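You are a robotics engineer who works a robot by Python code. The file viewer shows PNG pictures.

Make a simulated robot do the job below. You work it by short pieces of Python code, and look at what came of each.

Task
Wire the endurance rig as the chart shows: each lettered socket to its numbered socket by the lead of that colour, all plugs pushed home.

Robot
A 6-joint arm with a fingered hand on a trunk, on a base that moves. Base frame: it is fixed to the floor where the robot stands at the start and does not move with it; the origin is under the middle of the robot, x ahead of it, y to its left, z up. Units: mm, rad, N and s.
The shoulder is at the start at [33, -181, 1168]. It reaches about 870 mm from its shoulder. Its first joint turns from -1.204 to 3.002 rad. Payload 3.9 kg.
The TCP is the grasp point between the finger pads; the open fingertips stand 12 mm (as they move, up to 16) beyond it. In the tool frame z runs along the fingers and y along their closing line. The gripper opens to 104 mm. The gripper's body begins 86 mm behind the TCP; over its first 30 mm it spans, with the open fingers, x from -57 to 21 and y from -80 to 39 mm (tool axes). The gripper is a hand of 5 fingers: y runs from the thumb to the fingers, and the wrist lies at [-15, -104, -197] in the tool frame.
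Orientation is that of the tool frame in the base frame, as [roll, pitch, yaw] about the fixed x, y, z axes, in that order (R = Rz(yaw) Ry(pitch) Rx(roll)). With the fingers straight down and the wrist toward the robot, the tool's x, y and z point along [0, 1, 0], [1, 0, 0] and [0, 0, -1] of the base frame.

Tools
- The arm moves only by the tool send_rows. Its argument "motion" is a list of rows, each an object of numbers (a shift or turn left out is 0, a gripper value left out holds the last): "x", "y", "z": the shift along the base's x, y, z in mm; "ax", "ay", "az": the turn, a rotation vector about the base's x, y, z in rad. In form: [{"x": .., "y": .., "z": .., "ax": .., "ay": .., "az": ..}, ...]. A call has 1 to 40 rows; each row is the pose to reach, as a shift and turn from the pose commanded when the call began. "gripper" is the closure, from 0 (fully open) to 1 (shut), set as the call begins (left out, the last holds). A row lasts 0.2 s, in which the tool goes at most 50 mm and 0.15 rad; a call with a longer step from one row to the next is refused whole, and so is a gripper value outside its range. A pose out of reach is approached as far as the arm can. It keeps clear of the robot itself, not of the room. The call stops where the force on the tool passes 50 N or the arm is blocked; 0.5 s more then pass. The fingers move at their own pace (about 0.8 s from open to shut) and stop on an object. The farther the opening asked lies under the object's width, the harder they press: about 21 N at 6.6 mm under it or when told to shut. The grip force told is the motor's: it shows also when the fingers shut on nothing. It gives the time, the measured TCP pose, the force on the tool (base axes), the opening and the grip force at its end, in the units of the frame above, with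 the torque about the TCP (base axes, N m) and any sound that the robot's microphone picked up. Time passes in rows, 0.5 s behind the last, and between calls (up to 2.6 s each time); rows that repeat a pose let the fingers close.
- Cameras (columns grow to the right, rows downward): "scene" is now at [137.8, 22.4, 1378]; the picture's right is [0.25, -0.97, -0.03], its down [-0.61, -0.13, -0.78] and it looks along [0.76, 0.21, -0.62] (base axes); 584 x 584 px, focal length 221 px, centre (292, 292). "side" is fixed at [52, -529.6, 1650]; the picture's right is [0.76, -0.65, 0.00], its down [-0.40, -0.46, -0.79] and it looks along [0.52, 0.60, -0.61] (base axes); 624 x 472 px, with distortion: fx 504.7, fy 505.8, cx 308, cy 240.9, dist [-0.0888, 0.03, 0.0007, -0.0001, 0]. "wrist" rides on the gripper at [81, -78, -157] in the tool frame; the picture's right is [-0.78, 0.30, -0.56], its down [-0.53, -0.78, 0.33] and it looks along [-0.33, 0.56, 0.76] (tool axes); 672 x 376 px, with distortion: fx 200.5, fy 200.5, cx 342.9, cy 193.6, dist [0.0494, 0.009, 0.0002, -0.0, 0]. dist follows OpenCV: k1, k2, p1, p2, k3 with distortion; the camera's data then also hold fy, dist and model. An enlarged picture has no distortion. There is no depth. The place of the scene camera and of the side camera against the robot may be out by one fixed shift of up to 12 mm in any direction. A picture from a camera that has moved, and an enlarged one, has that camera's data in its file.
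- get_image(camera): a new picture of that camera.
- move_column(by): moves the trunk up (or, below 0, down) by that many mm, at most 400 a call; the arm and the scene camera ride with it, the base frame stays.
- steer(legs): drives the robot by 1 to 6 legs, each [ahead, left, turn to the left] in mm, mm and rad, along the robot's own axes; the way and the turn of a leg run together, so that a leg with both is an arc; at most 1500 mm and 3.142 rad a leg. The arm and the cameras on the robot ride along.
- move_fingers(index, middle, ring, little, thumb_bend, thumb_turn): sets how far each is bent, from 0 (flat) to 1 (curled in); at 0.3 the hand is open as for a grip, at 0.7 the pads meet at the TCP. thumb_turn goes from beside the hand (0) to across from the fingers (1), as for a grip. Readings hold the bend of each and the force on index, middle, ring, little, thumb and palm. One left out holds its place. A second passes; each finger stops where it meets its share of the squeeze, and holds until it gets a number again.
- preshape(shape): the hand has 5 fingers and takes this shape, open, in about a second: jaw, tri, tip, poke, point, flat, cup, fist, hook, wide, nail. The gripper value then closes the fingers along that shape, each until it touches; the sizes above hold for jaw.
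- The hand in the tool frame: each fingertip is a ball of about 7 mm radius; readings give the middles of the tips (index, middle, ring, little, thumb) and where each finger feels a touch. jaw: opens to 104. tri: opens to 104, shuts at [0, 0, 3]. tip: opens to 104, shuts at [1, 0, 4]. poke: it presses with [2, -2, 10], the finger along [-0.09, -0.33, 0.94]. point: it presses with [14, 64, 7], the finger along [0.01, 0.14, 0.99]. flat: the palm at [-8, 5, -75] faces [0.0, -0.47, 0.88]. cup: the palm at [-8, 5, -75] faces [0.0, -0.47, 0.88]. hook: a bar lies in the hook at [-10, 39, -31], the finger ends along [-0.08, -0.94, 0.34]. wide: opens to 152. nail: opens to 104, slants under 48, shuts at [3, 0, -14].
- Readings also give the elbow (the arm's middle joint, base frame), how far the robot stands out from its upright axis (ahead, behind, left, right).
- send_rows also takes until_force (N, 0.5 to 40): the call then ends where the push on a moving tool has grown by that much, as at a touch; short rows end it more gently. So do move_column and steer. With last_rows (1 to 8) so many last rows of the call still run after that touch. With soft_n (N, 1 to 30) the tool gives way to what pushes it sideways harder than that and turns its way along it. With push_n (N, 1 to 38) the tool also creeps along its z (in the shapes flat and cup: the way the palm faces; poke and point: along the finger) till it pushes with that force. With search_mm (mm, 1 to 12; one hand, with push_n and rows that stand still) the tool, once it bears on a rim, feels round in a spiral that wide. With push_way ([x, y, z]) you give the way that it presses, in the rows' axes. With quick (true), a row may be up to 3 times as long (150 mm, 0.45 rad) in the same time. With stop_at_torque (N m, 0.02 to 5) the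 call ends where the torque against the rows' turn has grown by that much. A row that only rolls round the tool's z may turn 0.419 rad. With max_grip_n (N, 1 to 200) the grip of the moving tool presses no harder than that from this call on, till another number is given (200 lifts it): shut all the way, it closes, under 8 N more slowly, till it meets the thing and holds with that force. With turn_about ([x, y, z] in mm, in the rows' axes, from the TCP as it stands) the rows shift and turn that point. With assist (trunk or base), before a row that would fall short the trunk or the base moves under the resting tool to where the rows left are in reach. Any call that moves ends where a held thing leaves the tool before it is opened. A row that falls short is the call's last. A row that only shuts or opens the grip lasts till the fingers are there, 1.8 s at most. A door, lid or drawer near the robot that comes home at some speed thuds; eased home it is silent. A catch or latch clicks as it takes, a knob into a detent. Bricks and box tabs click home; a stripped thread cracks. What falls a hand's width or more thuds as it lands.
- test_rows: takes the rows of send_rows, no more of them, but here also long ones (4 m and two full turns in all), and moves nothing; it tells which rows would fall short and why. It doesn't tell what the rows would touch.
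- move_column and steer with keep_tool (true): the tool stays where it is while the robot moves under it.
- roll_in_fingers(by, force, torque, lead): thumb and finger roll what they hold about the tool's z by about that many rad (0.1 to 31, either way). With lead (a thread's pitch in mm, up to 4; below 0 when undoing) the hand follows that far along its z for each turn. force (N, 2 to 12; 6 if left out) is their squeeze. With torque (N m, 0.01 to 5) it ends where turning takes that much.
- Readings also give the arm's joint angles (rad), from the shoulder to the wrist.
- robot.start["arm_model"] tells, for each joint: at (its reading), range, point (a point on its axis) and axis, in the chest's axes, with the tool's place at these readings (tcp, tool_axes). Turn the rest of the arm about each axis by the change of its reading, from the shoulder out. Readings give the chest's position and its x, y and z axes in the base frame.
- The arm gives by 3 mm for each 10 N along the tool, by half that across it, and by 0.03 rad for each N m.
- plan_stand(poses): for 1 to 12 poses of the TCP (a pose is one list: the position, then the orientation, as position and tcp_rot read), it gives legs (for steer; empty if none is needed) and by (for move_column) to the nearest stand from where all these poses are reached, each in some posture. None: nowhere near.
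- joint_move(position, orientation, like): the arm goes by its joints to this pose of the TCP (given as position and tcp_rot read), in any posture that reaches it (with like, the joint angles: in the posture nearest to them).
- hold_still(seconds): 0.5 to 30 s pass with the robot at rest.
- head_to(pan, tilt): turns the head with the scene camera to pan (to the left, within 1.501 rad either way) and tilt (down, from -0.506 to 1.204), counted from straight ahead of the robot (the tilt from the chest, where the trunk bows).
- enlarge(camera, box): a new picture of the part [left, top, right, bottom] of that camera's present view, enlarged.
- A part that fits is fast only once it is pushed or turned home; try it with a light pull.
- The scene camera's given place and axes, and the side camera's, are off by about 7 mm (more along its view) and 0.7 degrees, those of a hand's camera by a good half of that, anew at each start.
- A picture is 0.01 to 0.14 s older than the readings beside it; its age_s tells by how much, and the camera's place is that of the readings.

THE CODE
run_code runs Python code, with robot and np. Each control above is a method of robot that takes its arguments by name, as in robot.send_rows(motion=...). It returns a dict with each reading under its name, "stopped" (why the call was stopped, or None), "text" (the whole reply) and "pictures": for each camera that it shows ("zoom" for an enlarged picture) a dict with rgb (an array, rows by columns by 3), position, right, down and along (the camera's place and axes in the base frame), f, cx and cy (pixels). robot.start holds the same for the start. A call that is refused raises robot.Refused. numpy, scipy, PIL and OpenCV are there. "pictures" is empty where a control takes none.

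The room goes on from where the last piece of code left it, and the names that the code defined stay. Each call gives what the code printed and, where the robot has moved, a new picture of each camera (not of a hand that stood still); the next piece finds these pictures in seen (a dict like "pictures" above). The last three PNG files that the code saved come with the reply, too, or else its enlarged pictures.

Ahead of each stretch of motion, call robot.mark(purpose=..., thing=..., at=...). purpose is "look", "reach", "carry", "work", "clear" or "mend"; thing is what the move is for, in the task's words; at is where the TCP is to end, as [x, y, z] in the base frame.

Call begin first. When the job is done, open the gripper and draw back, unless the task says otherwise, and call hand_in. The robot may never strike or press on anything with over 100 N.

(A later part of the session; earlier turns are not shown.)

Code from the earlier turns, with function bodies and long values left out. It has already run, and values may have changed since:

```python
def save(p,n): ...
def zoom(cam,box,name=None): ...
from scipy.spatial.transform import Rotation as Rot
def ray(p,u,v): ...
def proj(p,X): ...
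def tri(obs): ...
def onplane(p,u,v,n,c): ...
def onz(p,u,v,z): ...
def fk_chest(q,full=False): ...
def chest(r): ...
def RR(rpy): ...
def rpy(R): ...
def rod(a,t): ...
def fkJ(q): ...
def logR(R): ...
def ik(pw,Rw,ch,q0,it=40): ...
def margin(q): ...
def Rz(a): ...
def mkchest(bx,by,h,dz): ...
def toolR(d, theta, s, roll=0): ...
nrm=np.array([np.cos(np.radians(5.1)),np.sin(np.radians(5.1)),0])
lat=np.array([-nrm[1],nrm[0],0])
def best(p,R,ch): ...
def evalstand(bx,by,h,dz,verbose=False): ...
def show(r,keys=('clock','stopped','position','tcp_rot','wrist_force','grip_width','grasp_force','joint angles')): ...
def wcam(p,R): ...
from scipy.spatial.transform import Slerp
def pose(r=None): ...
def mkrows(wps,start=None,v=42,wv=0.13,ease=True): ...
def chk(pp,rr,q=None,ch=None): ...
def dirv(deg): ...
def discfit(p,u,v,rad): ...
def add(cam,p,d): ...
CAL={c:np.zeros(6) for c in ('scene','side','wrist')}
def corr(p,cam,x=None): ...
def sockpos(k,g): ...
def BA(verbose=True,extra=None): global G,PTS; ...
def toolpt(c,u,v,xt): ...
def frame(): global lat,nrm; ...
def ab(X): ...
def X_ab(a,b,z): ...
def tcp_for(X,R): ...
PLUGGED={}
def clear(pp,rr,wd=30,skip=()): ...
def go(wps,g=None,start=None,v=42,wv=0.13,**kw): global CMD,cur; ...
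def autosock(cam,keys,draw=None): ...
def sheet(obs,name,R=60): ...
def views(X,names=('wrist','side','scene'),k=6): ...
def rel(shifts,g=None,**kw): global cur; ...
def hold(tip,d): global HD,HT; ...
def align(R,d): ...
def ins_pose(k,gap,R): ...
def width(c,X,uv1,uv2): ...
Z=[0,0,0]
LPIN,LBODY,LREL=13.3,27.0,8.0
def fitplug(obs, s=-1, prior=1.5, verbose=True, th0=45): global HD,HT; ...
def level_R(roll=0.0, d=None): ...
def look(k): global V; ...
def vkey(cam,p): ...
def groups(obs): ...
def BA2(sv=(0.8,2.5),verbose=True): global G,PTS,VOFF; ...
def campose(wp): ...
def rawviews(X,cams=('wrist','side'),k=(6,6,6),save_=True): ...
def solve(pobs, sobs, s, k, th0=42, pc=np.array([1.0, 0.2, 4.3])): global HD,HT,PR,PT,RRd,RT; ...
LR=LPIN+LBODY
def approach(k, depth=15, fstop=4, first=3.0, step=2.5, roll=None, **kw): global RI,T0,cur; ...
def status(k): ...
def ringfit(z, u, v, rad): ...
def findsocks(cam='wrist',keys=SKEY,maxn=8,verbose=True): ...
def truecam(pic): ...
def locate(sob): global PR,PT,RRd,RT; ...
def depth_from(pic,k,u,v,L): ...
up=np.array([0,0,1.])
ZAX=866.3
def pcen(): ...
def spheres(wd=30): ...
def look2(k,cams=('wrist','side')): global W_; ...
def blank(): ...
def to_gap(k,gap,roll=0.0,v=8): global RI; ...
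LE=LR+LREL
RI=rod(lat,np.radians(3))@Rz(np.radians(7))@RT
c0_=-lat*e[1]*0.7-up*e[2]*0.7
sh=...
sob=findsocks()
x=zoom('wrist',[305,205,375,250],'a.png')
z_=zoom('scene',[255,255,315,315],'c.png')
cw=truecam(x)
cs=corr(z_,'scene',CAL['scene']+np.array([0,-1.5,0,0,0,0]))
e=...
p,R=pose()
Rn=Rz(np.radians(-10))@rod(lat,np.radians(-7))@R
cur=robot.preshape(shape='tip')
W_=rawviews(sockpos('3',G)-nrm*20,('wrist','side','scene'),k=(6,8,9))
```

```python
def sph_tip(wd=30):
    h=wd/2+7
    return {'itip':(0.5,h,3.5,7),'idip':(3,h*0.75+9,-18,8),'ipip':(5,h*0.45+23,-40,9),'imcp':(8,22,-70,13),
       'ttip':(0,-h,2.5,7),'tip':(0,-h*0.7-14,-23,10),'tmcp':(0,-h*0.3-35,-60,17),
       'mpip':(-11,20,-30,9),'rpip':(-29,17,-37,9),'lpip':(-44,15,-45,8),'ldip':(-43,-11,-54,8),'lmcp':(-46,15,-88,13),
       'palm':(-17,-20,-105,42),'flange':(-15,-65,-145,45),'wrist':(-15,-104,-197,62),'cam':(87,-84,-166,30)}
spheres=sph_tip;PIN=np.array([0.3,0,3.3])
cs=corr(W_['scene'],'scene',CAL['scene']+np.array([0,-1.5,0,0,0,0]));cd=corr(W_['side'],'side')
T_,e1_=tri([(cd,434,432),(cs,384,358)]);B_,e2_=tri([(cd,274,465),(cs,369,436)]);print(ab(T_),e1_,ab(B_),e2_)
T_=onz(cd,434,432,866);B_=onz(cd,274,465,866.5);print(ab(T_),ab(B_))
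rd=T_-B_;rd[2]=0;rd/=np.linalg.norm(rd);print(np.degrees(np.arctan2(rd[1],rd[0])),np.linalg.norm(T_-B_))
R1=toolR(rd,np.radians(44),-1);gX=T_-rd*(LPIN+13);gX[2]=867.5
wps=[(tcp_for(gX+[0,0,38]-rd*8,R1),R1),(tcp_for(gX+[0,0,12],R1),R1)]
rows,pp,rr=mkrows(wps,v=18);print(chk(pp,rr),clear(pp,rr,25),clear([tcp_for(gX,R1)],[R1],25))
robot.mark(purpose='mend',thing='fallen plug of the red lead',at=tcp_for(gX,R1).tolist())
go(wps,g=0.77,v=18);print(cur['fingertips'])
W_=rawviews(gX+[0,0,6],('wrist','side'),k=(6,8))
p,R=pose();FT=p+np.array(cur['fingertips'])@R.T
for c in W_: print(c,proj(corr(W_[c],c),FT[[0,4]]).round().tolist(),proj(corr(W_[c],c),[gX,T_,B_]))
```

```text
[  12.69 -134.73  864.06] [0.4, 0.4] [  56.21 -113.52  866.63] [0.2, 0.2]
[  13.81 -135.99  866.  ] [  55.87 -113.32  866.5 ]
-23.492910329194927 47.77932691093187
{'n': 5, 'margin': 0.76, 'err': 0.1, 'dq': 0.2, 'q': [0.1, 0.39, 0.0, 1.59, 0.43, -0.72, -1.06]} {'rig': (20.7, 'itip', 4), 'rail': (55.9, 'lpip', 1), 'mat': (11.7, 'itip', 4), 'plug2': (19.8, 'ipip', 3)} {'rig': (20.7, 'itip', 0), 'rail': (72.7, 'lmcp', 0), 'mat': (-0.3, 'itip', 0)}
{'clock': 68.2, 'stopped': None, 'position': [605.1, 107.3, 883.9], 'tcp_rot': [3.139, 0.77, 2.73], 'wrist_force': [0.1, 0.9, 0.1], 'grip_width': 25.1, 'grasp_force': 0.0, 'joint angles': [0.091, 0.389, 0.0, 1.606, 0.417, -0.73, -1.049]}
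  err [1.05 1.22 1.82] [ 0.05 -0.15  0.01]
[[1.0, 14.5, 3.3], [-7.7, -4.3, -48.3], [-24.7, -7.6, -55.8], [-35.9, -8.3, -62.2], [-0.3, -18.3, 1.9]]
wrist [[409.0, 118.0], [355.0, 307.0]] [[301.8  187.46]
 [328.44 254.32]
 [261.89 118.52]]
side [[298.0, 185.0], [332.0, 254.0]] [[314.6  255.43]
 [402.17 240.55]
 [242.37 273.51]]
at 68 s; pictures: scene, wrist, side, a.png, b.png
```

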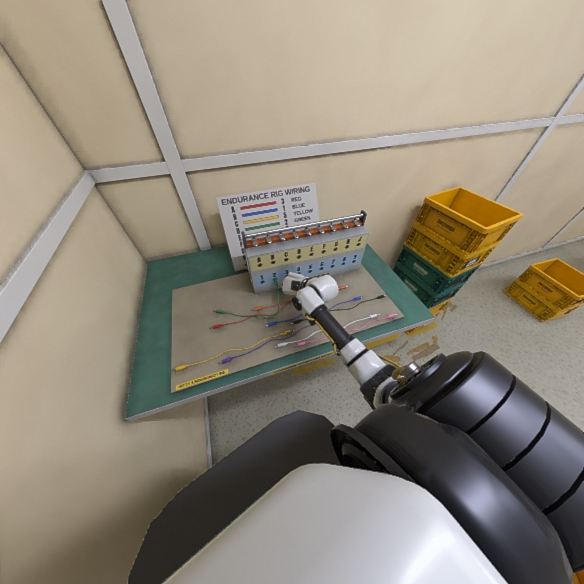

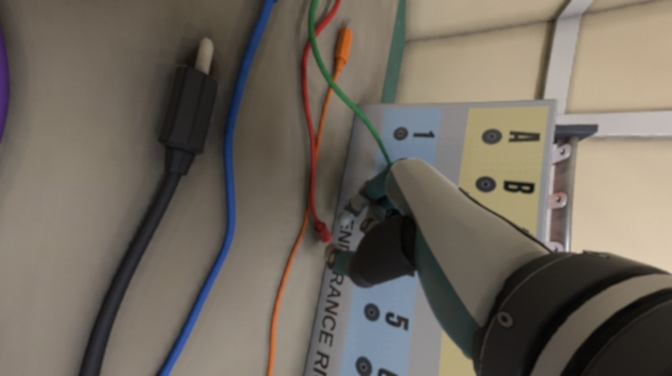

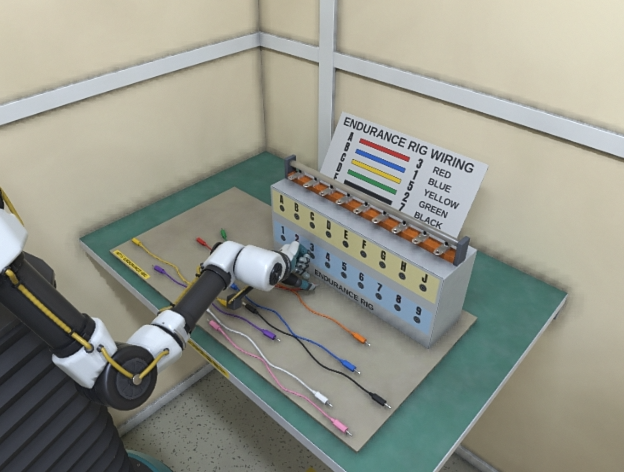

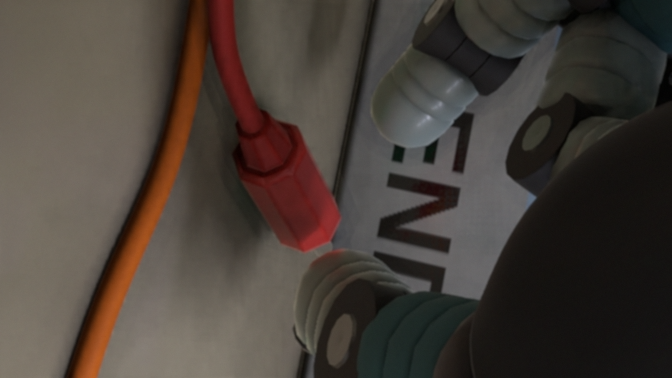

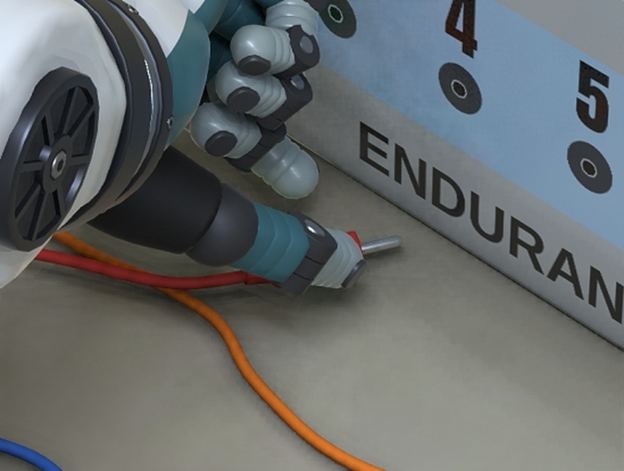

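```python
def ft(): print('  tips',cur['fingertips'][0],cur['fingertips'][4],'touch',cur.get('touch'))
def grab(gX,R1,push=4,n=7,corr_=np.zeros(3)):
    p,R=pose();pc_,_=campose(robot.get_image(camera='wrist')['pictures']['wrist']);p=(p+pc_)/2
    d=tcp_for(gX+[0,0,2.5],R1)-p+corr_
    rel([d*0.55,d])
    rel([Z]*3,push_n=push,push_way=[0,0,-1]);ft();p,R=pose();print('  pinch',ab(p+R@PIN),'target',ab(gX))
def shut(push=4,n=7):
    rel([Z]*n,g=1.0,push_n=push,push_way=[0,0,-1],max_grip_n=200);ft();p,R=pose();print('  pinch',ab(p+R@PIN))
grab(gX,R1);shut()
W_=rawviews(gX,('wrist','side'),k=(6,8))
```

```text
{'clock': 69.0, 'stopped': None, 'position': [603.7, 104.1, 870.9], 'wrist_force': [-0.2, -0.1, -0.1], 'torque': [0.01, 0.03, -0.01], 'grip_width': 22.2, 'grasp_force': 0.2, 'finger forces': [0.0, 0.0, 0.0, 0.0, 0.0, 0.0]}
{'clock': 70.0, 'stopped': None, 'position': [603.0, 106.1, 869.8], 'wrist_force': [-0.2, 0.0, 3.2], 'torque': [0.0, -0.05, 0.0], 'grip_width': 22.6, 'grasp_force': 0.1, 'finger forces': [2.2, 0.0, 0.1, 0.0, 1.6, 0.0]}
  tips [-0.7, 18.0, 3.9] [-0.7, -19.8, 3.0] touch [[3.0, 19.3, 11.8], None, None, None, [2.9, -22.8, 12.2]]
  pinch [  37.99 -123.4   867.24] target [  36.96 -123.51  867.5 ]
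{'clock': 71.9, 'stopped': None, 'position': [606.0, 106.0, 869.9], 'wrist_force': [1.0, 1.9, 4.3], 'torque': [0.01, -0.04, 0.03], 'grip_width': 2.4, 'grasp_force': 21.3, 'finger forces': [21.0, 0.0, 0.0, 0.0, 18.2, 0.0]}
  tips [1.0, 9.0, 4.8] [0.1, -8.8, 1.8] touch [[2.3, 7.6, 6.5], None, None, None, [0.9, -4.7, 3.7]]
  pinch [  35.   -123.73  867.34]
at 72 s; pictures: scene, wrist, side, a.png, b.png
```

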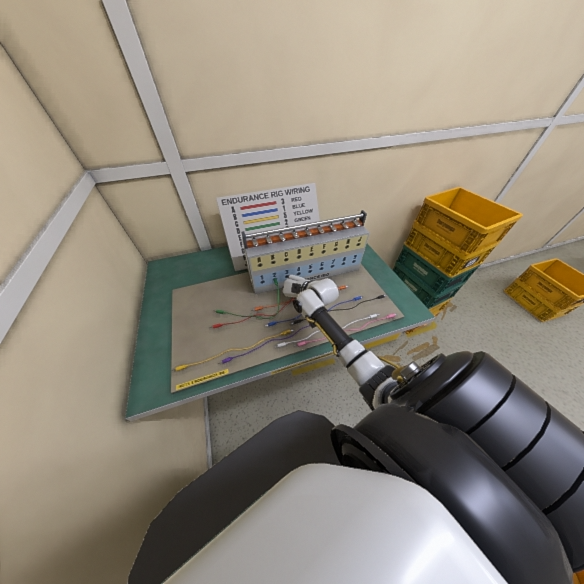

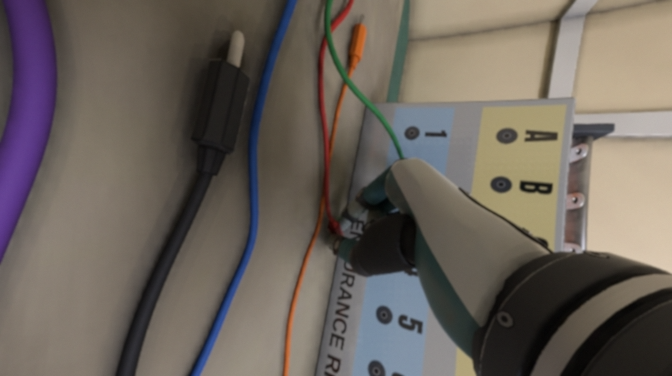

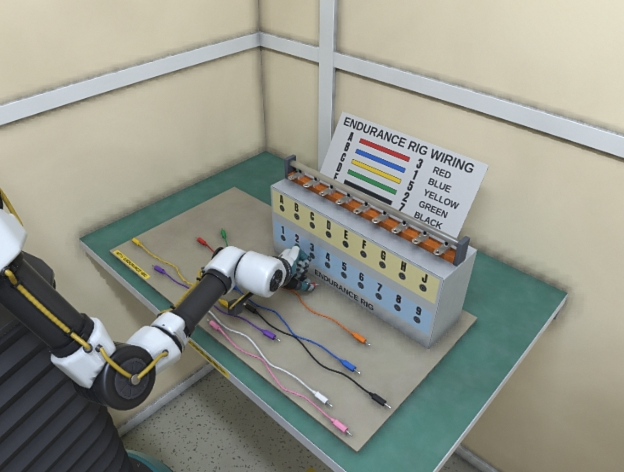

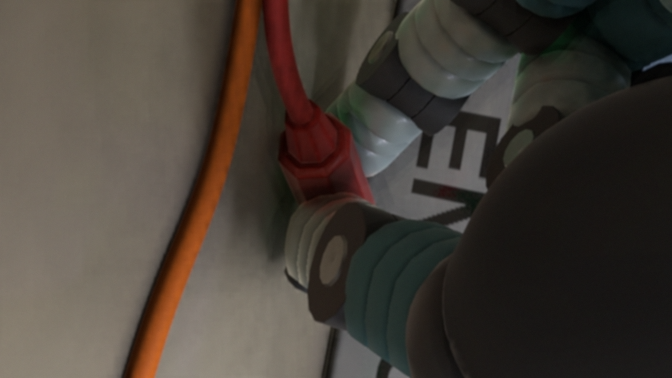

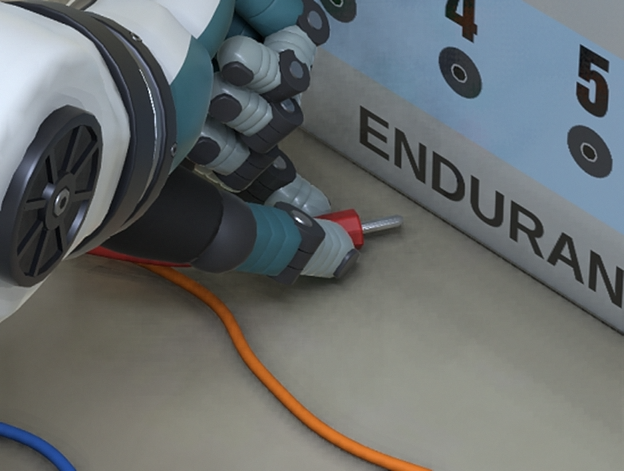

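```python
def nominal(s,th,dist=27):
    global HT,HD
    HD=np.array([s*np.cos(np.radians(th)),0,np.sin(np.radians(th))]);HT=np.array([1.3,0.3,4.5])+HD*dist
nominal(-1,43,26)
R3=Rz(np.radians(-9))@level_R(np.radians(-2));p3=ins_pose('3',11,R3)-lat*4;p,R=pose()
Rm=Slerp([0,1],Rot.from_matrix([R,R3]))([0.1,0.6]).as_matrix()
wps=[(p+up*14-nrm*2,Rm[0]),(p3-lat*8-up*10-nrm*3,Rm[1]),(p3,R3)]
rows,pp,rr=mkrows(wps,v=15,wv=0.08);print(chk(pp,rr),clear(pp,rr,10))
robot.mark(purpose='carry',thing='red lead plug to socket 3',at=ins_pose('3',-13.3,level_R()).tolist())
go(wps,v=15,wv=0.08);ft();print(cur['finger forces'])
look2('3')
```

```text
{'n': 6, 'margin': 0.8, 'err': 0.3, 'dq': 0.1, 'q': [0.15, 0.53, 0.0, 1.67, 0.85, -0.93, -1.41]} {'rig': (23.5, 'lpip', 0), 'rail': (50.3, 'lpip', 5), 'mat': (8.0, 'itip', 0), 'plug2': (18.6, 'idip', 5)}
{'clock': 73.6, 'stopped': None, 'position': [598.8, 131.9, 922.2], 'tcp_rot': [-3.085, 0.744, 3.109], 'wrist_force': [-0.1, 1.0, -0.9], 'grip_width': 4.8, 'grasp_force': 9.0, 'joint angles': [0.138, 0.524, 0.0, 1.696, 0.826, -0.944, -1.391]}
  err [-2.99 -0.85 -1.54] [-0.36  0.35  0.09]
  tips [1.0, 9.0, 4.8] [0.4, -9.8, 2.9] touch [[1.8, 5.8, 6.0], None, None, None, [2.5, -6.4, 4.3]]
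[9.2, 0.0, 0.0, 0.0, 9.7, 0.0]
wrist tip,front,rear,relief,socket [[366.0, 254.0], [351.0, 221.0], [316.0, 141.0], [303.0, 110.0], [400.0, 254.0]]
side tip,front,rear,relief,socket [[377.0, 206.0], [339.0, 224.0], [261.0, 261.0], [235.0, 273.0], [399.0, 172.0]]
at 74 s; pictures: scene, wrist, side, a.png, b.png
```

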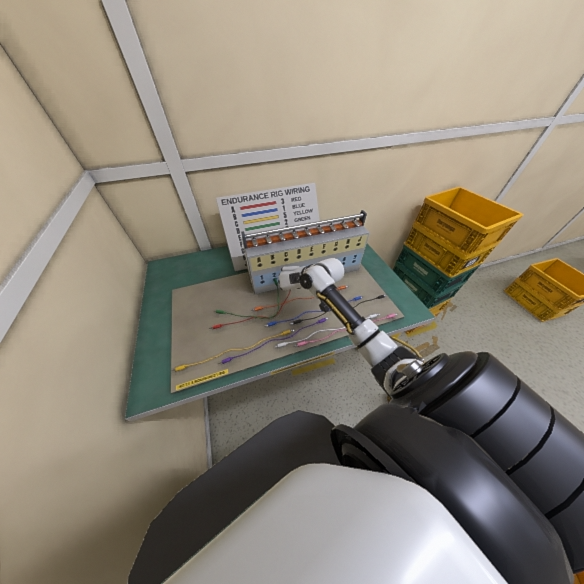

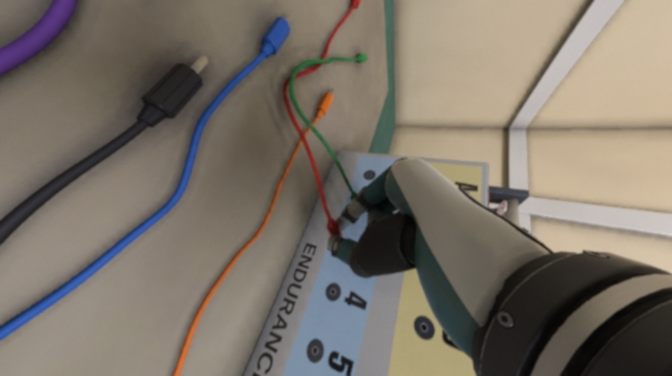

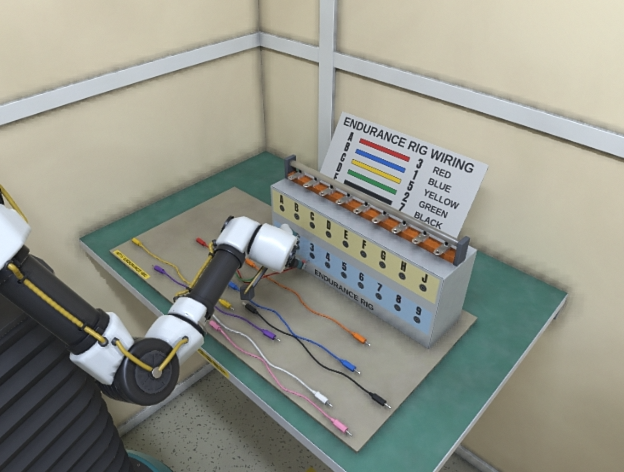

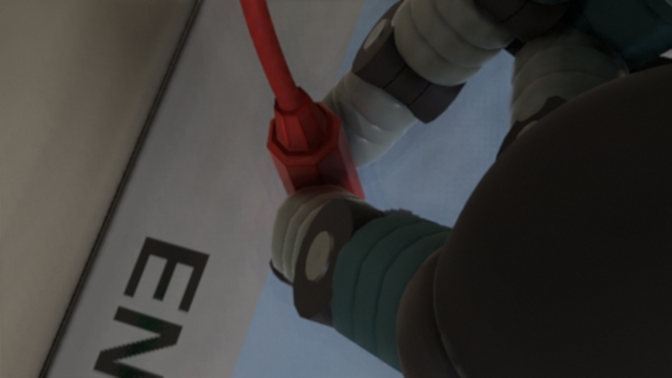

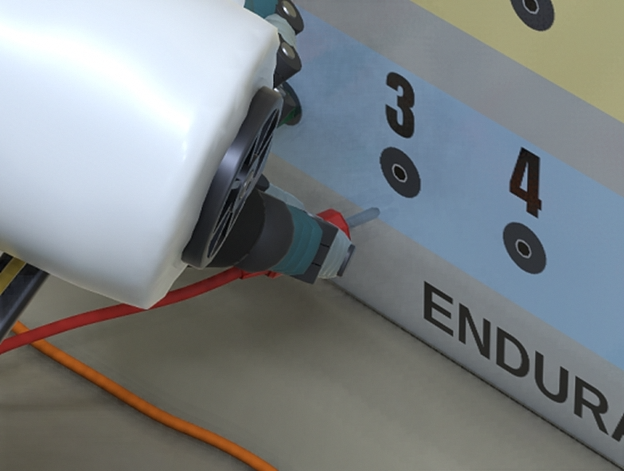

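```python
sob=findsocks()
e=solve([('wrist',W_['wrist'],LE,290,100),('wrist',W_['wrist'],LR,304,135),('side',W_['side'],0,380,211),('side',W_['side'],LE,243,275)],sob,-1,'3',43,pc=pcen())
print(clear([ins_pose('3',-13.3,level_R())],[level_R()],10))
HT0,HD0=HT.copy(),HD.copy()
to_gap('3',2.5,0.0)
sob=findsocks();locate(sob);e=ab(PT+RT@HT)-ab(sockpos('3',G));print('now',e)
look2('3',('wrist',))
```

```text
D [-1.98 -0.75]; 4 [-1.52 -0.76]; 5 [-1.43 -1.08]; 1 [-1.54 -0.32]; 
HT [-15.6   -0.47  25.13] theta 45.2 skew 0.2 pinch from tip 26.6 dpose [ 0.15 -0.42  1.47 -0.89 -2.97  2.79  0.    0.  ]
res [-0.2  1.8 -1.2 -0.3  0.4 -0.6 -1.9 -1.4] [ 0.9 -0.5  0.3 -0.5 -0.2  0.1  0.7 -0.1] [-1.3  0.2 -1.3]
tip - socket (a,b,z) [11.49 -3.63 -5.35] yaw -8.5 pitch -2.3
{'rig': (6.3, 'itip', 0), 'rail': (31.9, 'lpip', 0), 'mat': (55.9, 'itip', 0), 'plug2': (18.5, 'idip', 0)}
{'clock': 74.6, 'stopped': None, 'position': [608.8, 132.7, 927.0], 'tcp_rot': [3.142, 0.786, -3.074], 'wrist_force': [-0.6, 0.3, 0.1], 'grip_width': 4.6, 'grasp_force': 9.2, 'joint angles': [0.164, 0.602, 0.0, 1.63, 1.094, -0.925, -1.618]}
  err [-0.41 -1.02  0.8 ] [-0.03  0.14 -0.74]
[1.0, 9.0, 4.8] [0.4, -9.8, 2.9] [[0.7, 6.3, 6.1], None, None, None, [1.7, -6.9, 4.1]] [9.2, 0.1, 0.0, 0.0, 9.6, 0.0]
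D [-0.68  1.37]; 5 [-1.18  1.34]; 4 [-1.05  1.08]; 1 [-0.73  0.48]; 
now [ 2.82 -0.14  0.84]
wrist tip,front,rear,relief,socket [[358.0, 251.0], [346.0, 218.0], [315.0, 141.0], [303.0, 111.0], [360.0, 250.0]]
at 75 s; pictures: scene, wrist, side, a.png
```

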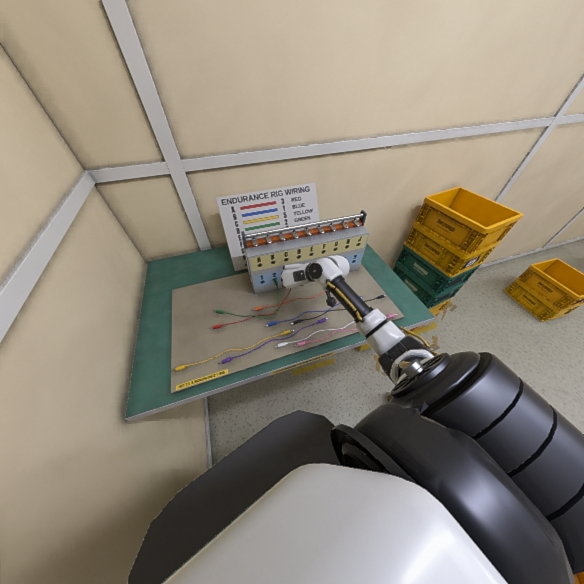

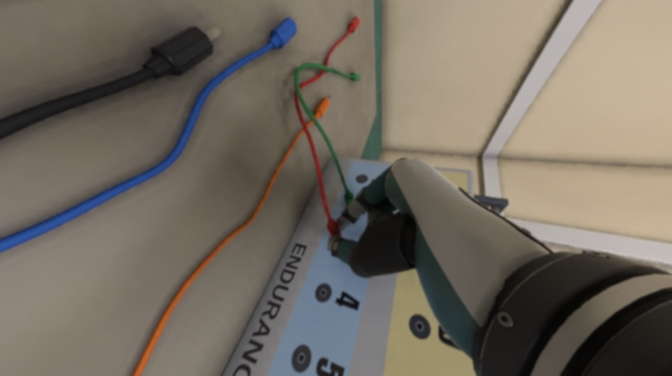

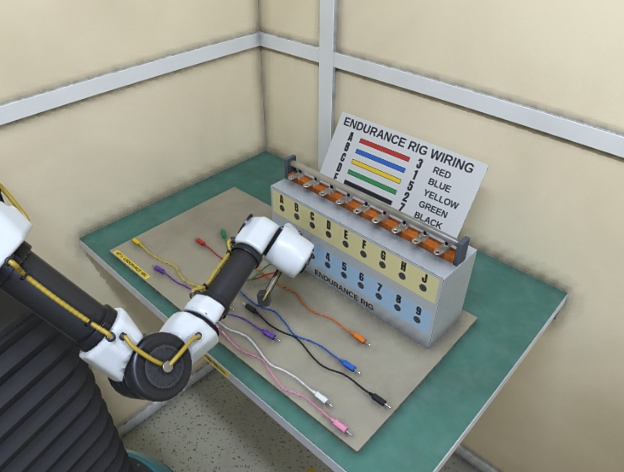

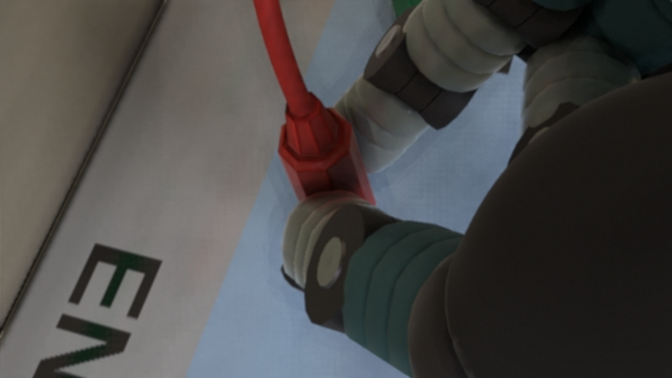

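```python
robot.mark(purpose='work',thing='push red plug into socket 3',at=(PT+nrm*16).tolist())
def heard(): return [l for l in cur['text'].split('\n') if 'heard' in l or 'first touch' in l]
rel([Z]*3,push_n=20,push_way=nrm.tolist(),search_mm=3.5);print(heard());status('3');ft()
sob=findsocks();locate(sob);print('now',ab(PT+RT@HT)-ab(sockpos('3',G)))
look2('3',('wrist',))
```

```text
{'clock': 82.8, 'stopped': 'stopped in row 3: it sank and bears again, or is held from two sides; the commanded pose is now the measured one', 'position': [630.6, 134.7, 933.5], 'wrist_force': [-5.0, -1.5, 2.5], 'torque': [0.0, 0.01, -0.05], 'grip_width': 0.5, 'grasp_force': 21.1, 'finger forces': [0.1, 0.0, 0.1, 0.0, 0.0, 0.1]}
['the tool went since the first touch: [10.3, 1.3, 6.9]']
tip - socket [-18.61   1.67   6.4 ] force (in,lat,z) [-5.11 -1.07  2.5 ] touch None []
  tips [2.1, 3.6, 2.9] [1.2, -3.0, 1.6] touch None
D [-0.54  0.  ]; 5 [-0.68 -0.12]; 4 [-0.63 -0.19]; 1 [-0.4  -0.41]; 
now [-18.62   0.5    6.36]
wrist tip,front,rear,relief,socket [[358.0, 250.0], [345.0, 218.0], [315.0, 141.0], [304.0, 112.0], [305.0, 192.0]]
at 83 s; pictures: scene, wrist, side, a.png
```

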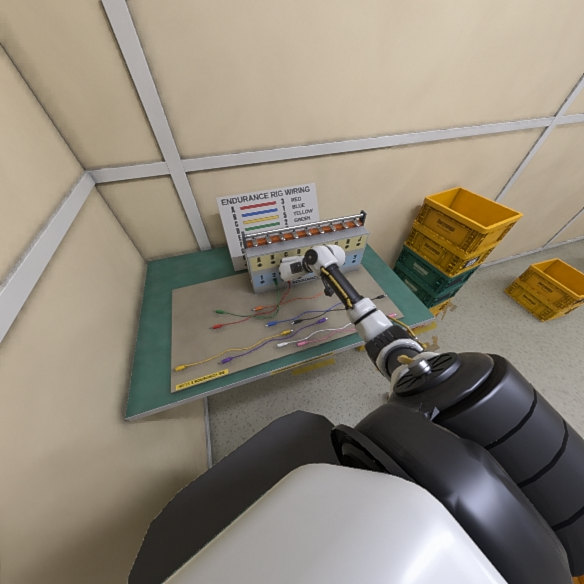

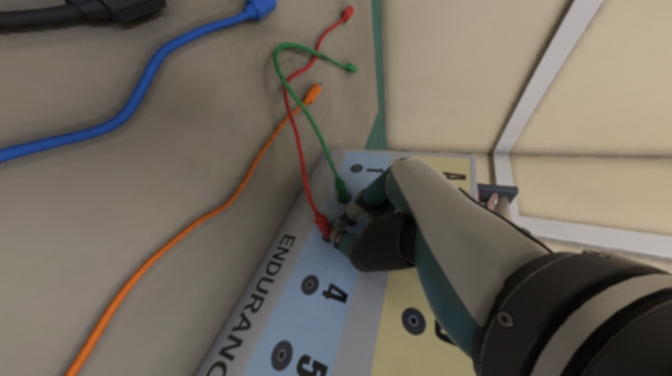

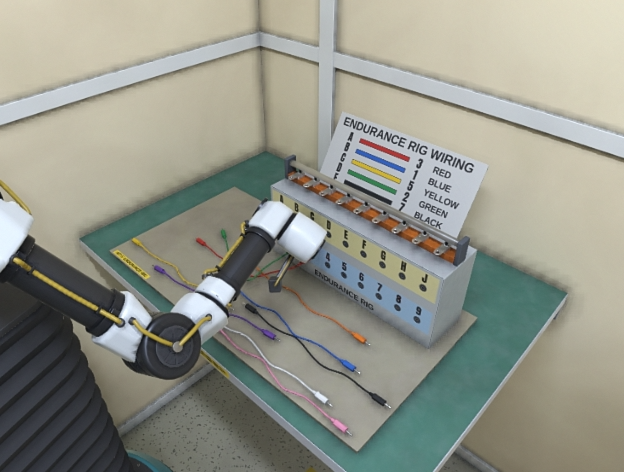

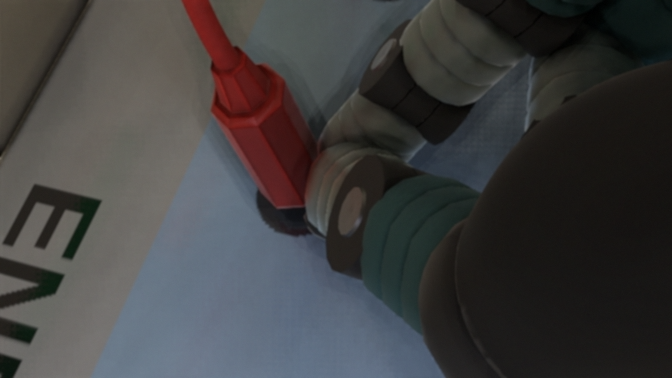

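```python
print(depth_from(W_['wrist'],'3',228,60,LE),depth_from(W_['wrist'],'3',248,97,LR))
c=truecam(W_['wrist']);print(proj(c,[sockpos('3',G)-nrm*a for a in (0,6,33,42)]))
print('pinch',ab(PT+RT@PIN)-ab(sockpos('3',G)))
z_=zoom('scene',[255,255,315,315],'c.png')
```

```text
(np.float64(8.9), np.float64(3.3)) (np.float64(10.1), np.float64(3.3))
[[302.12 190.08]
 [292.89 173.02]
 [245.5   85.46]
 [227.18  51.61]]
pinch [ 7.8   0.93 11.99]
at 83 s; pictures: c.png
```

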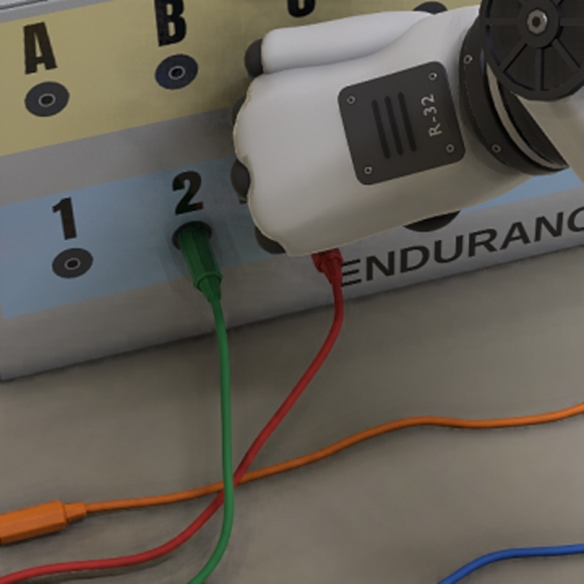

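```python
def move_true(dX,**kw): pass
k='3';S0=sockpos(k,G);pin=PT+RT@PIN
tg=S0-nrm*38.5;d=tg-pin-nrm*2.5
robot.mark(purpose='work',thing='push red plug home in socket 3',at=(PT+d+nrm*8).tolist())
rel([-nrm*4+up*1,-nrm*14,d+up*5,d,d],g=0.84)
sob=findsocks();locate(sob);print('pinch',ab(PT+RT@PIN)-ab(S0));ft()
W_=rawviews(S0-nrm*30,('wrist','side'),k=(6,8))
```

```text
{'clock': 84.1, 'stopped': None, 'position': [599.3, 132.0, 920.1], 'wrist_force': [-0.8, 0.1, -0.1], 'torque': [0.04, 0.01, 0.04], 'grip_width': 15.5, 'grasp_force': 0.1, 'finger forces': [0.0, 0.0, 0.1, 0.0, 0.0, 0.0]}
D [-1.32  1.2 ]; 5 [-2.19  1.26]; 4 [-2.01  0.83]; 
pinch [39.03  1.07 -1.47]
  tips [1.7, 15.2, 3.6] [0.1, -16.3, 2.4] touch None
at 84 s; pictures: scene, wrist, side, a.png, b.png
```

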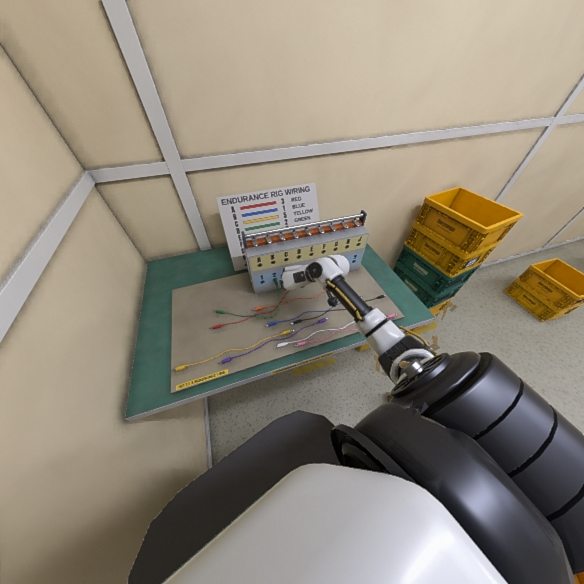

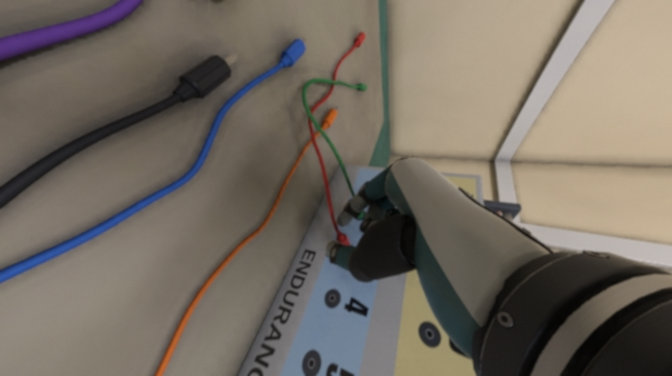

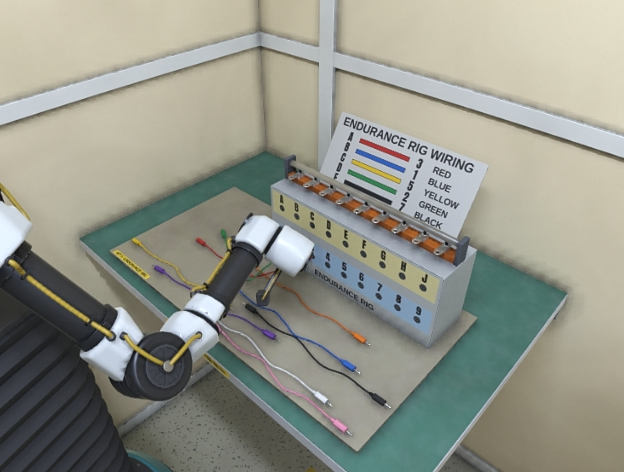

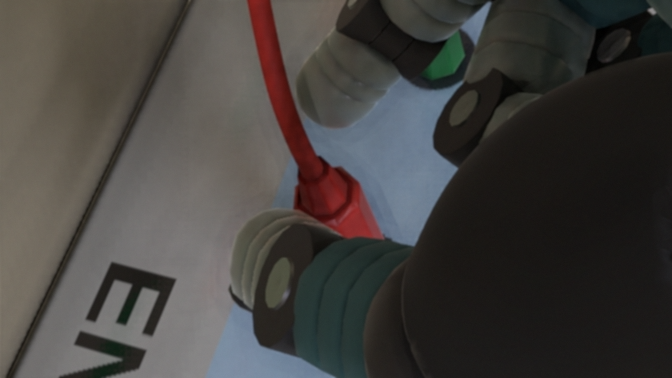

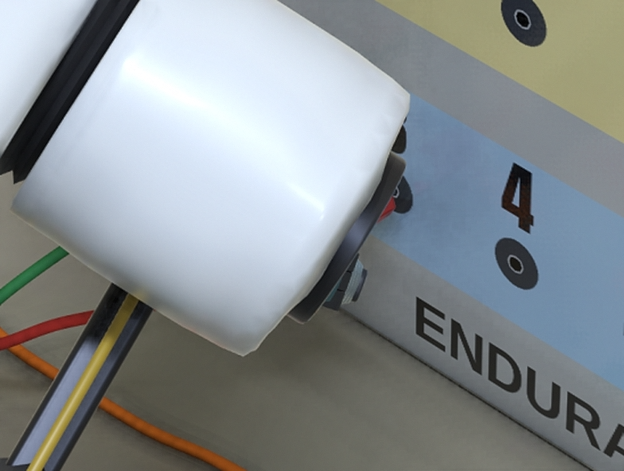

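```python
c0_=up*1.2-lat*0.8
rel([c0_,c0_],g=0.95);ft()
rel([nrm*2.0*i for i in range(1,15)],until_force=26);print(heard());ft()
sob=findsocks();locate(sob);print('pinch',ab(PT+RT@PIN)-ab(S0))
W_=rawviews(S0-nrm*30,('wrist','side'),k=(6,8))
```

```text
{'clock': 84.9, 'stopped': None, 'position': [598.7, 130.1, 922.0], 'wrist_force': [0.8, 0.4, 0.5], 'torque': [0.0, 0.0, -0.02], 'grip_width': 7.9, 'grasp_force': 10.7, 'finger forces': [1.2, 0.0, 0.0, 0.0, 1.5, 0.0]}
  tips [1.1, 9.3, 3.4] [0.0, -8.6, 2.4] touch [[1.3, 2.9, 4.4], None, None, None, [-0.3, -2.0, 3.8]]
{'clock': 87.9, 'stopped': "stopped in row 12: the force on the tool changed by as much as was asked; the commanded pose now lies on the row's line, as far along as the tool got", 'position': [608.2, 131.5, 921.8], 'wrist_force': [-4.7, -0.4, 2.5], 'torque': [0.05, 0.02, -0.01], 'grip_width': 4.8, 'grasp_force': 8.2, 'finger forces': [6.2, 0.1, 0.1, 0.0, 6.2, 0.0]}
['heard: snap']
  tips [0.9, 7.4, 4.2] [2.2, -9.0, 3.0] touch [[0.1, 4.1, 5.7], None, None, None, [0.6, -4.8, 4.8]]
D [-1.    0.14]; 5 [-1.44  0.06]; 4 [-1.31 -0.12]; 1 [-0.98 -0.5 ]; 
pinch [29.18  0.6   0.35]
at 88 s; pictures: scene, wrist, side, a.png, b.png
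```

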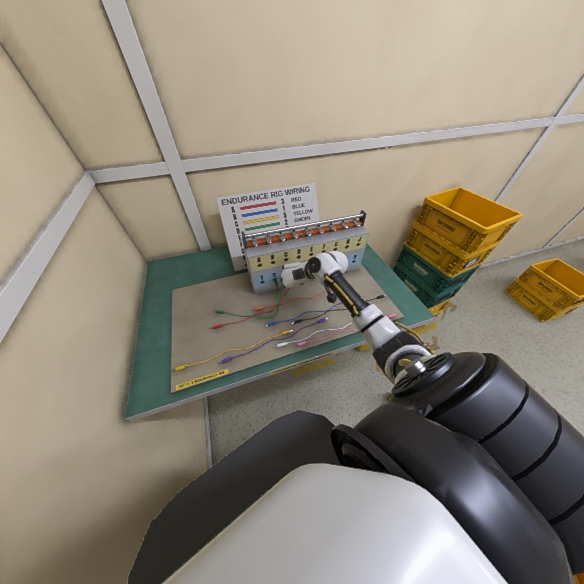

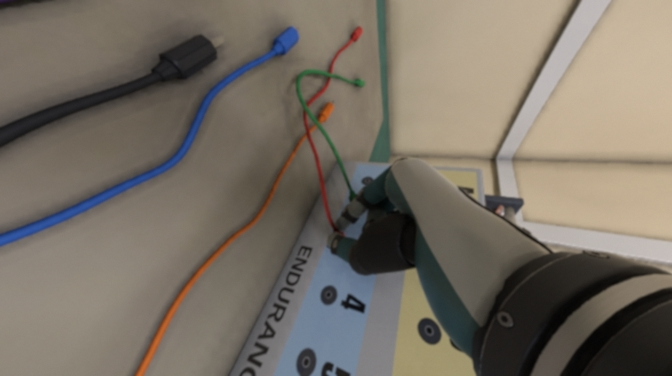

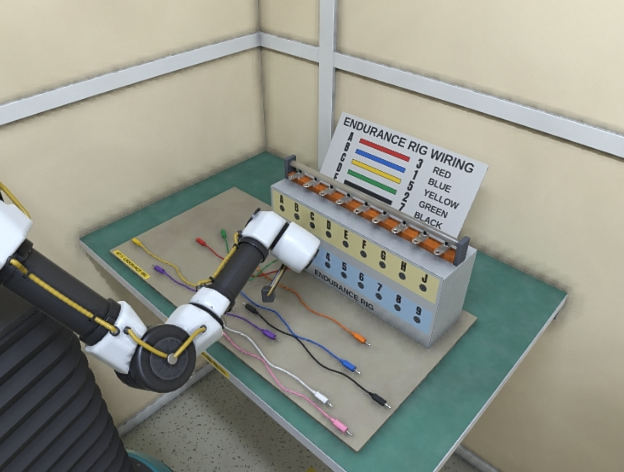

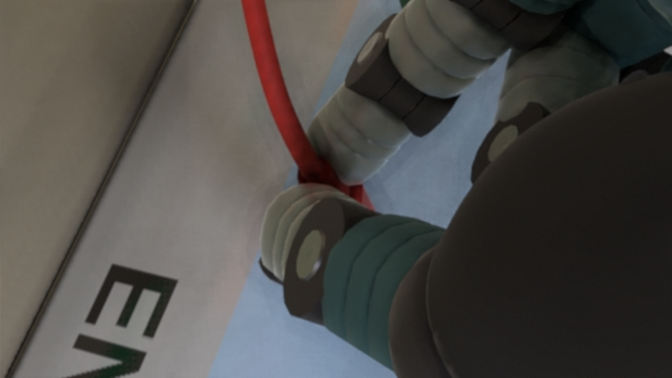

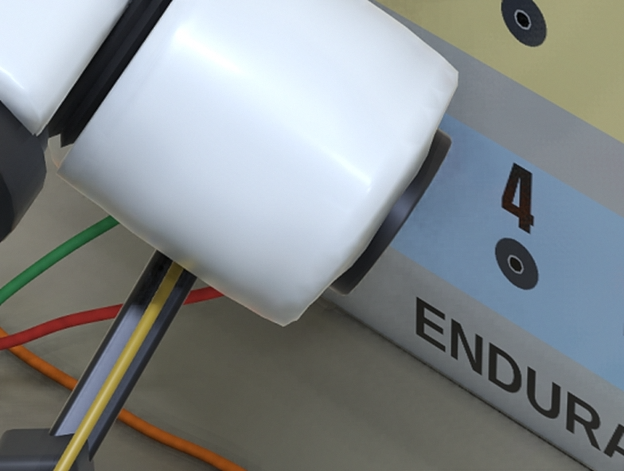

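```python
PLUGGED['3']='red'
p,R=pose()
bt=X_ab(*ab(PTS['blueL'])[:2],ZAX);bd=dirv(98.4)
R1=toolR(bd,np.radians(33),1);gX=bt-bd*(LPIN+14);gX[2]=867.5
print(ab(bt),np.degrees(np.linalg.norm(logR(R1@R.T))))
Rm=Slerp([0,1],Rot.from_matrix([R,R1]))([0.03,0.3]).as_matrix()
wps=[(p-nrm*12+up*16,R),(p-nrm*40+up*48,Rm[0]),(X_ab(125,-95,1000),Rm[1])]
rows,pp,rr=mkrows(wps,v=35);print(chk(pp,rr),clear(pp,rr,22))
robot.mark(purpose='clear',thing='red plug in socket 3',at=wps[-1][0].tolist())
go(wps,g=0.79,v=35)
x1=zoom('scene',[195,255,335,365],'a.png');x2=zoom('side',[190,215,346,335],'b.png')
```

```text
[157.39  36.35 866.3 ] 109.66369879323295
{'n': 7, 'margin': 0.46, 'err': 0.2, 'dq': 0.2, 'q': [-0.13, 0.97, 0.0, 2.05, 1.08, -0.8, -0.58]} {'rig': (32.2, 'lpip', 0), 'rail': (54.2, 'lpip', 0), 'mat': (66.0, 'itip', 0), 'plug2': (20.5, 'itip', 0), 'plug3': (7.8, 'itip', 0)}
{'clock': 89.7, 'stopped': None, 'position': [516.8, 126.7, 1000.1], 'tcp_rot': [2.921, 0.359, 2.721], 'wrist_force': [0.0, 0.0, -0.4], 'grip_width': 22.2, 'grasp_force': 0.0, 'joint angles': [-0.127, 0.949, 0.0, 2.075, 1.03, -0.822, -0.553]}
  err [0.97 0.46 0.1 ] [-0.51 -0.33 -0.56]
at 90 s; pictures: scene, wrist, side, a.png, b.png
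```

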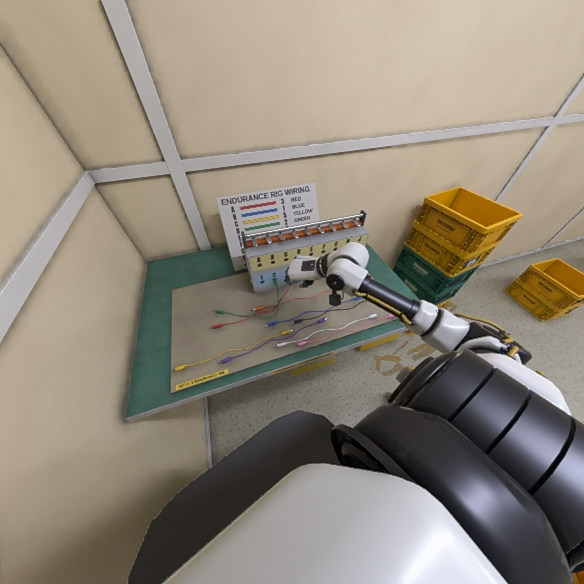

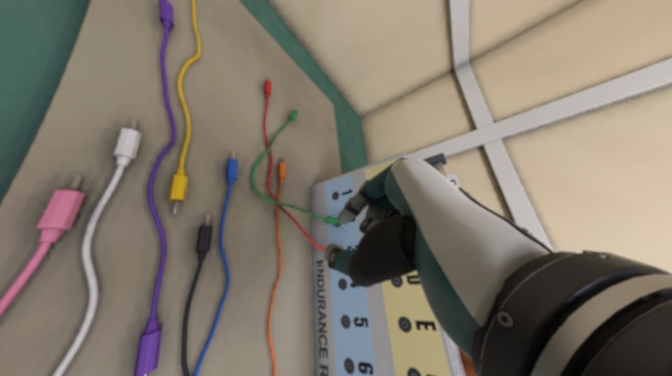

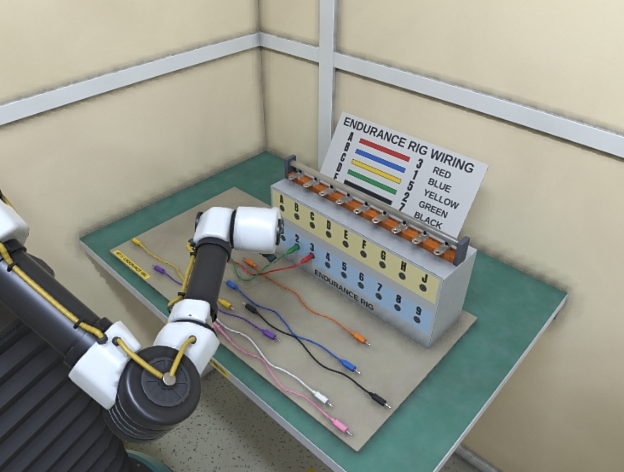

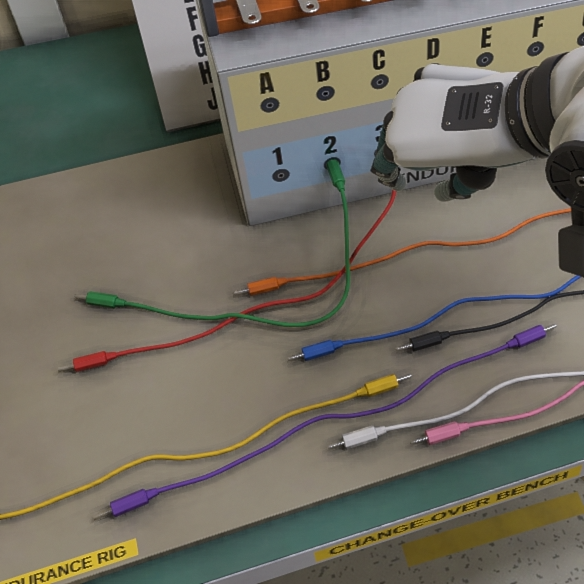

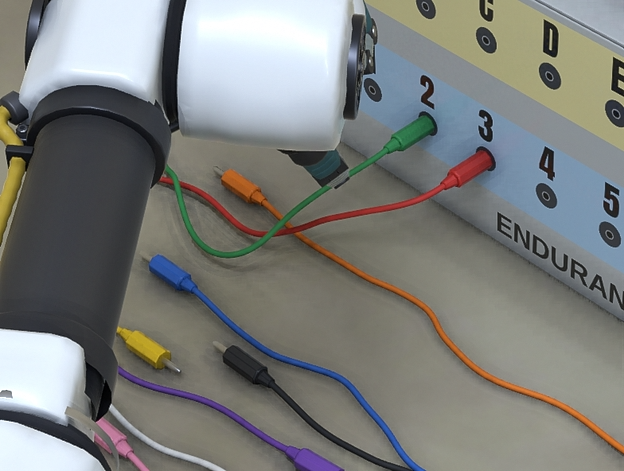

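```python
def plug_on_mat(obs_tip,obs_rel,z=866.0):
    def f(obs):
        X=np.mean([onz(c,u,v,z) for c,u,v in obs],0)
        if len(obs)>1:
            Y,e=tri(obs);print('   tri',ab(Y),e,'spread',[ab(onz(c,u,v,z))[:2].round(1).tolist() for c,u,v in obs])
        return X
    T=f(obs_tip);B=f(obs_rel);d=T-B;L=np.linalg.norm(d);d/=L
    print('tip',ab(T),'dir',np.degrees(np.arctan2(d[1],d[0])).round(1),'len',L.round(1));return T,d
SCO=np.array([0,-1.5,0,0,0,0])
def cc(p,cam): return corr(p,cam,CAL[cam]+(SCO if cam=='scene' else 0))
T_,d_=plug_on_mat([(cc(x1,'scene'),288,358),(cc(x2,'side'),141,256)],[(cc(x1,'scene'),342,345),(cc(x2,'side'),196,290)])
def hover(T,d,s,th,name,via=(),back=14.5,g=0.77,h=13,dry=False):
    global gX,R1
    R1=toolR(d,np.radians(th),s);gX=T-d*(LPIN+back);gX[2]=867.5
    wps=list(via)+[(tcp_for(gX+up*55-d*6,R1),R1),(tcp_for(gX+up*h,R1),R1)]
    rows,pp,rr=mkrows(wps);ck=chk(pp,rr);print(ck,clear(pp,rr,25),clear([tcp_for(gX,R1)],[R1],25))
    if dry or ck['err']>2: print('not moved');return
    robot.mark(purpose='reach',thing=name,at=tcp_for(gX,R1).tolist())
    go(wps,g=g);peek(T,d)
def peek(T,d):
    global W_
    W_=rawviews(gX+[0,0,6],('wrist','side'),k=(6,8))
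    p,R=pose();FT=p+np.array(cur['fingertips'])@R.T
    for c in W_: print(c,'fingers',proj(corr(W_[c],c),FT[[0,4]]).round().tolist(),'pinch,tip,relief',proj(corr(W_[c],c),[gX,T,T-d*LE]).round().tolist())
hover(T_,d_,1,37,'left plug of the blue lead')
```

```text
tri [157.44  34.38 864.15] [0.8, 0.8] spread [[157.7, 34.5], [159.5, 32.2]]
   tri [155.67 -12.31 863.36] [1.4, 1.4] spread [[159.1, -12.0], [155.7, -14.0]]
tip [158.62  33.31 866.  ] dir 96.4 len 46.3
{'n': 13, 'margin': 0.42, 'err': 0.3, 'dq': 0.14, 'q': [-0.09, 0.37, 0.0, 1.86, 0.67, -0.92, 0.52]} {'rig': (93.9, 'lpip', 0), 'rail': (115.4, 'lpip', 0), 'mat': (13.0, 'itip', 12)} {'rig': (116.5, 'ipip', 0), 'rail': (158.5, 'imcp', 0), 'mat': (-0.0, 'itip', 0)}
{'clock': 92.8, 'stopped': None, 'position': [475.0, 222.0, 882.1], 'tcp_rot': [-3.141, -0.648, 1.684], 'wrist_force': [0.6, 0.6, 1.1], 'grip_width': 23.6, 'grasp_force': 0.1, 'joint angles': [-0.091, 0.367, 0.0, 1.866, 0.663, -0.918, 0.522]}
  err [ 0.14  0.58 -0.85] [0.12 0.04 0.12]
wrist fingers [[365.0, 84.0], [294.0, 296.0]] pinch,tip,relief [[339.0, 211.0], [187.0, 169.0], [462.0, 251.0]]
side fingers [[363.0, 192.0], [263.0, 258.0]] pinch,tip,relief [[321.0, 255.0], [259.0, 215.0], [370.0, 293.0]]
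at 93 s; pictures: scene, wrist, side, a.png, b.png
```

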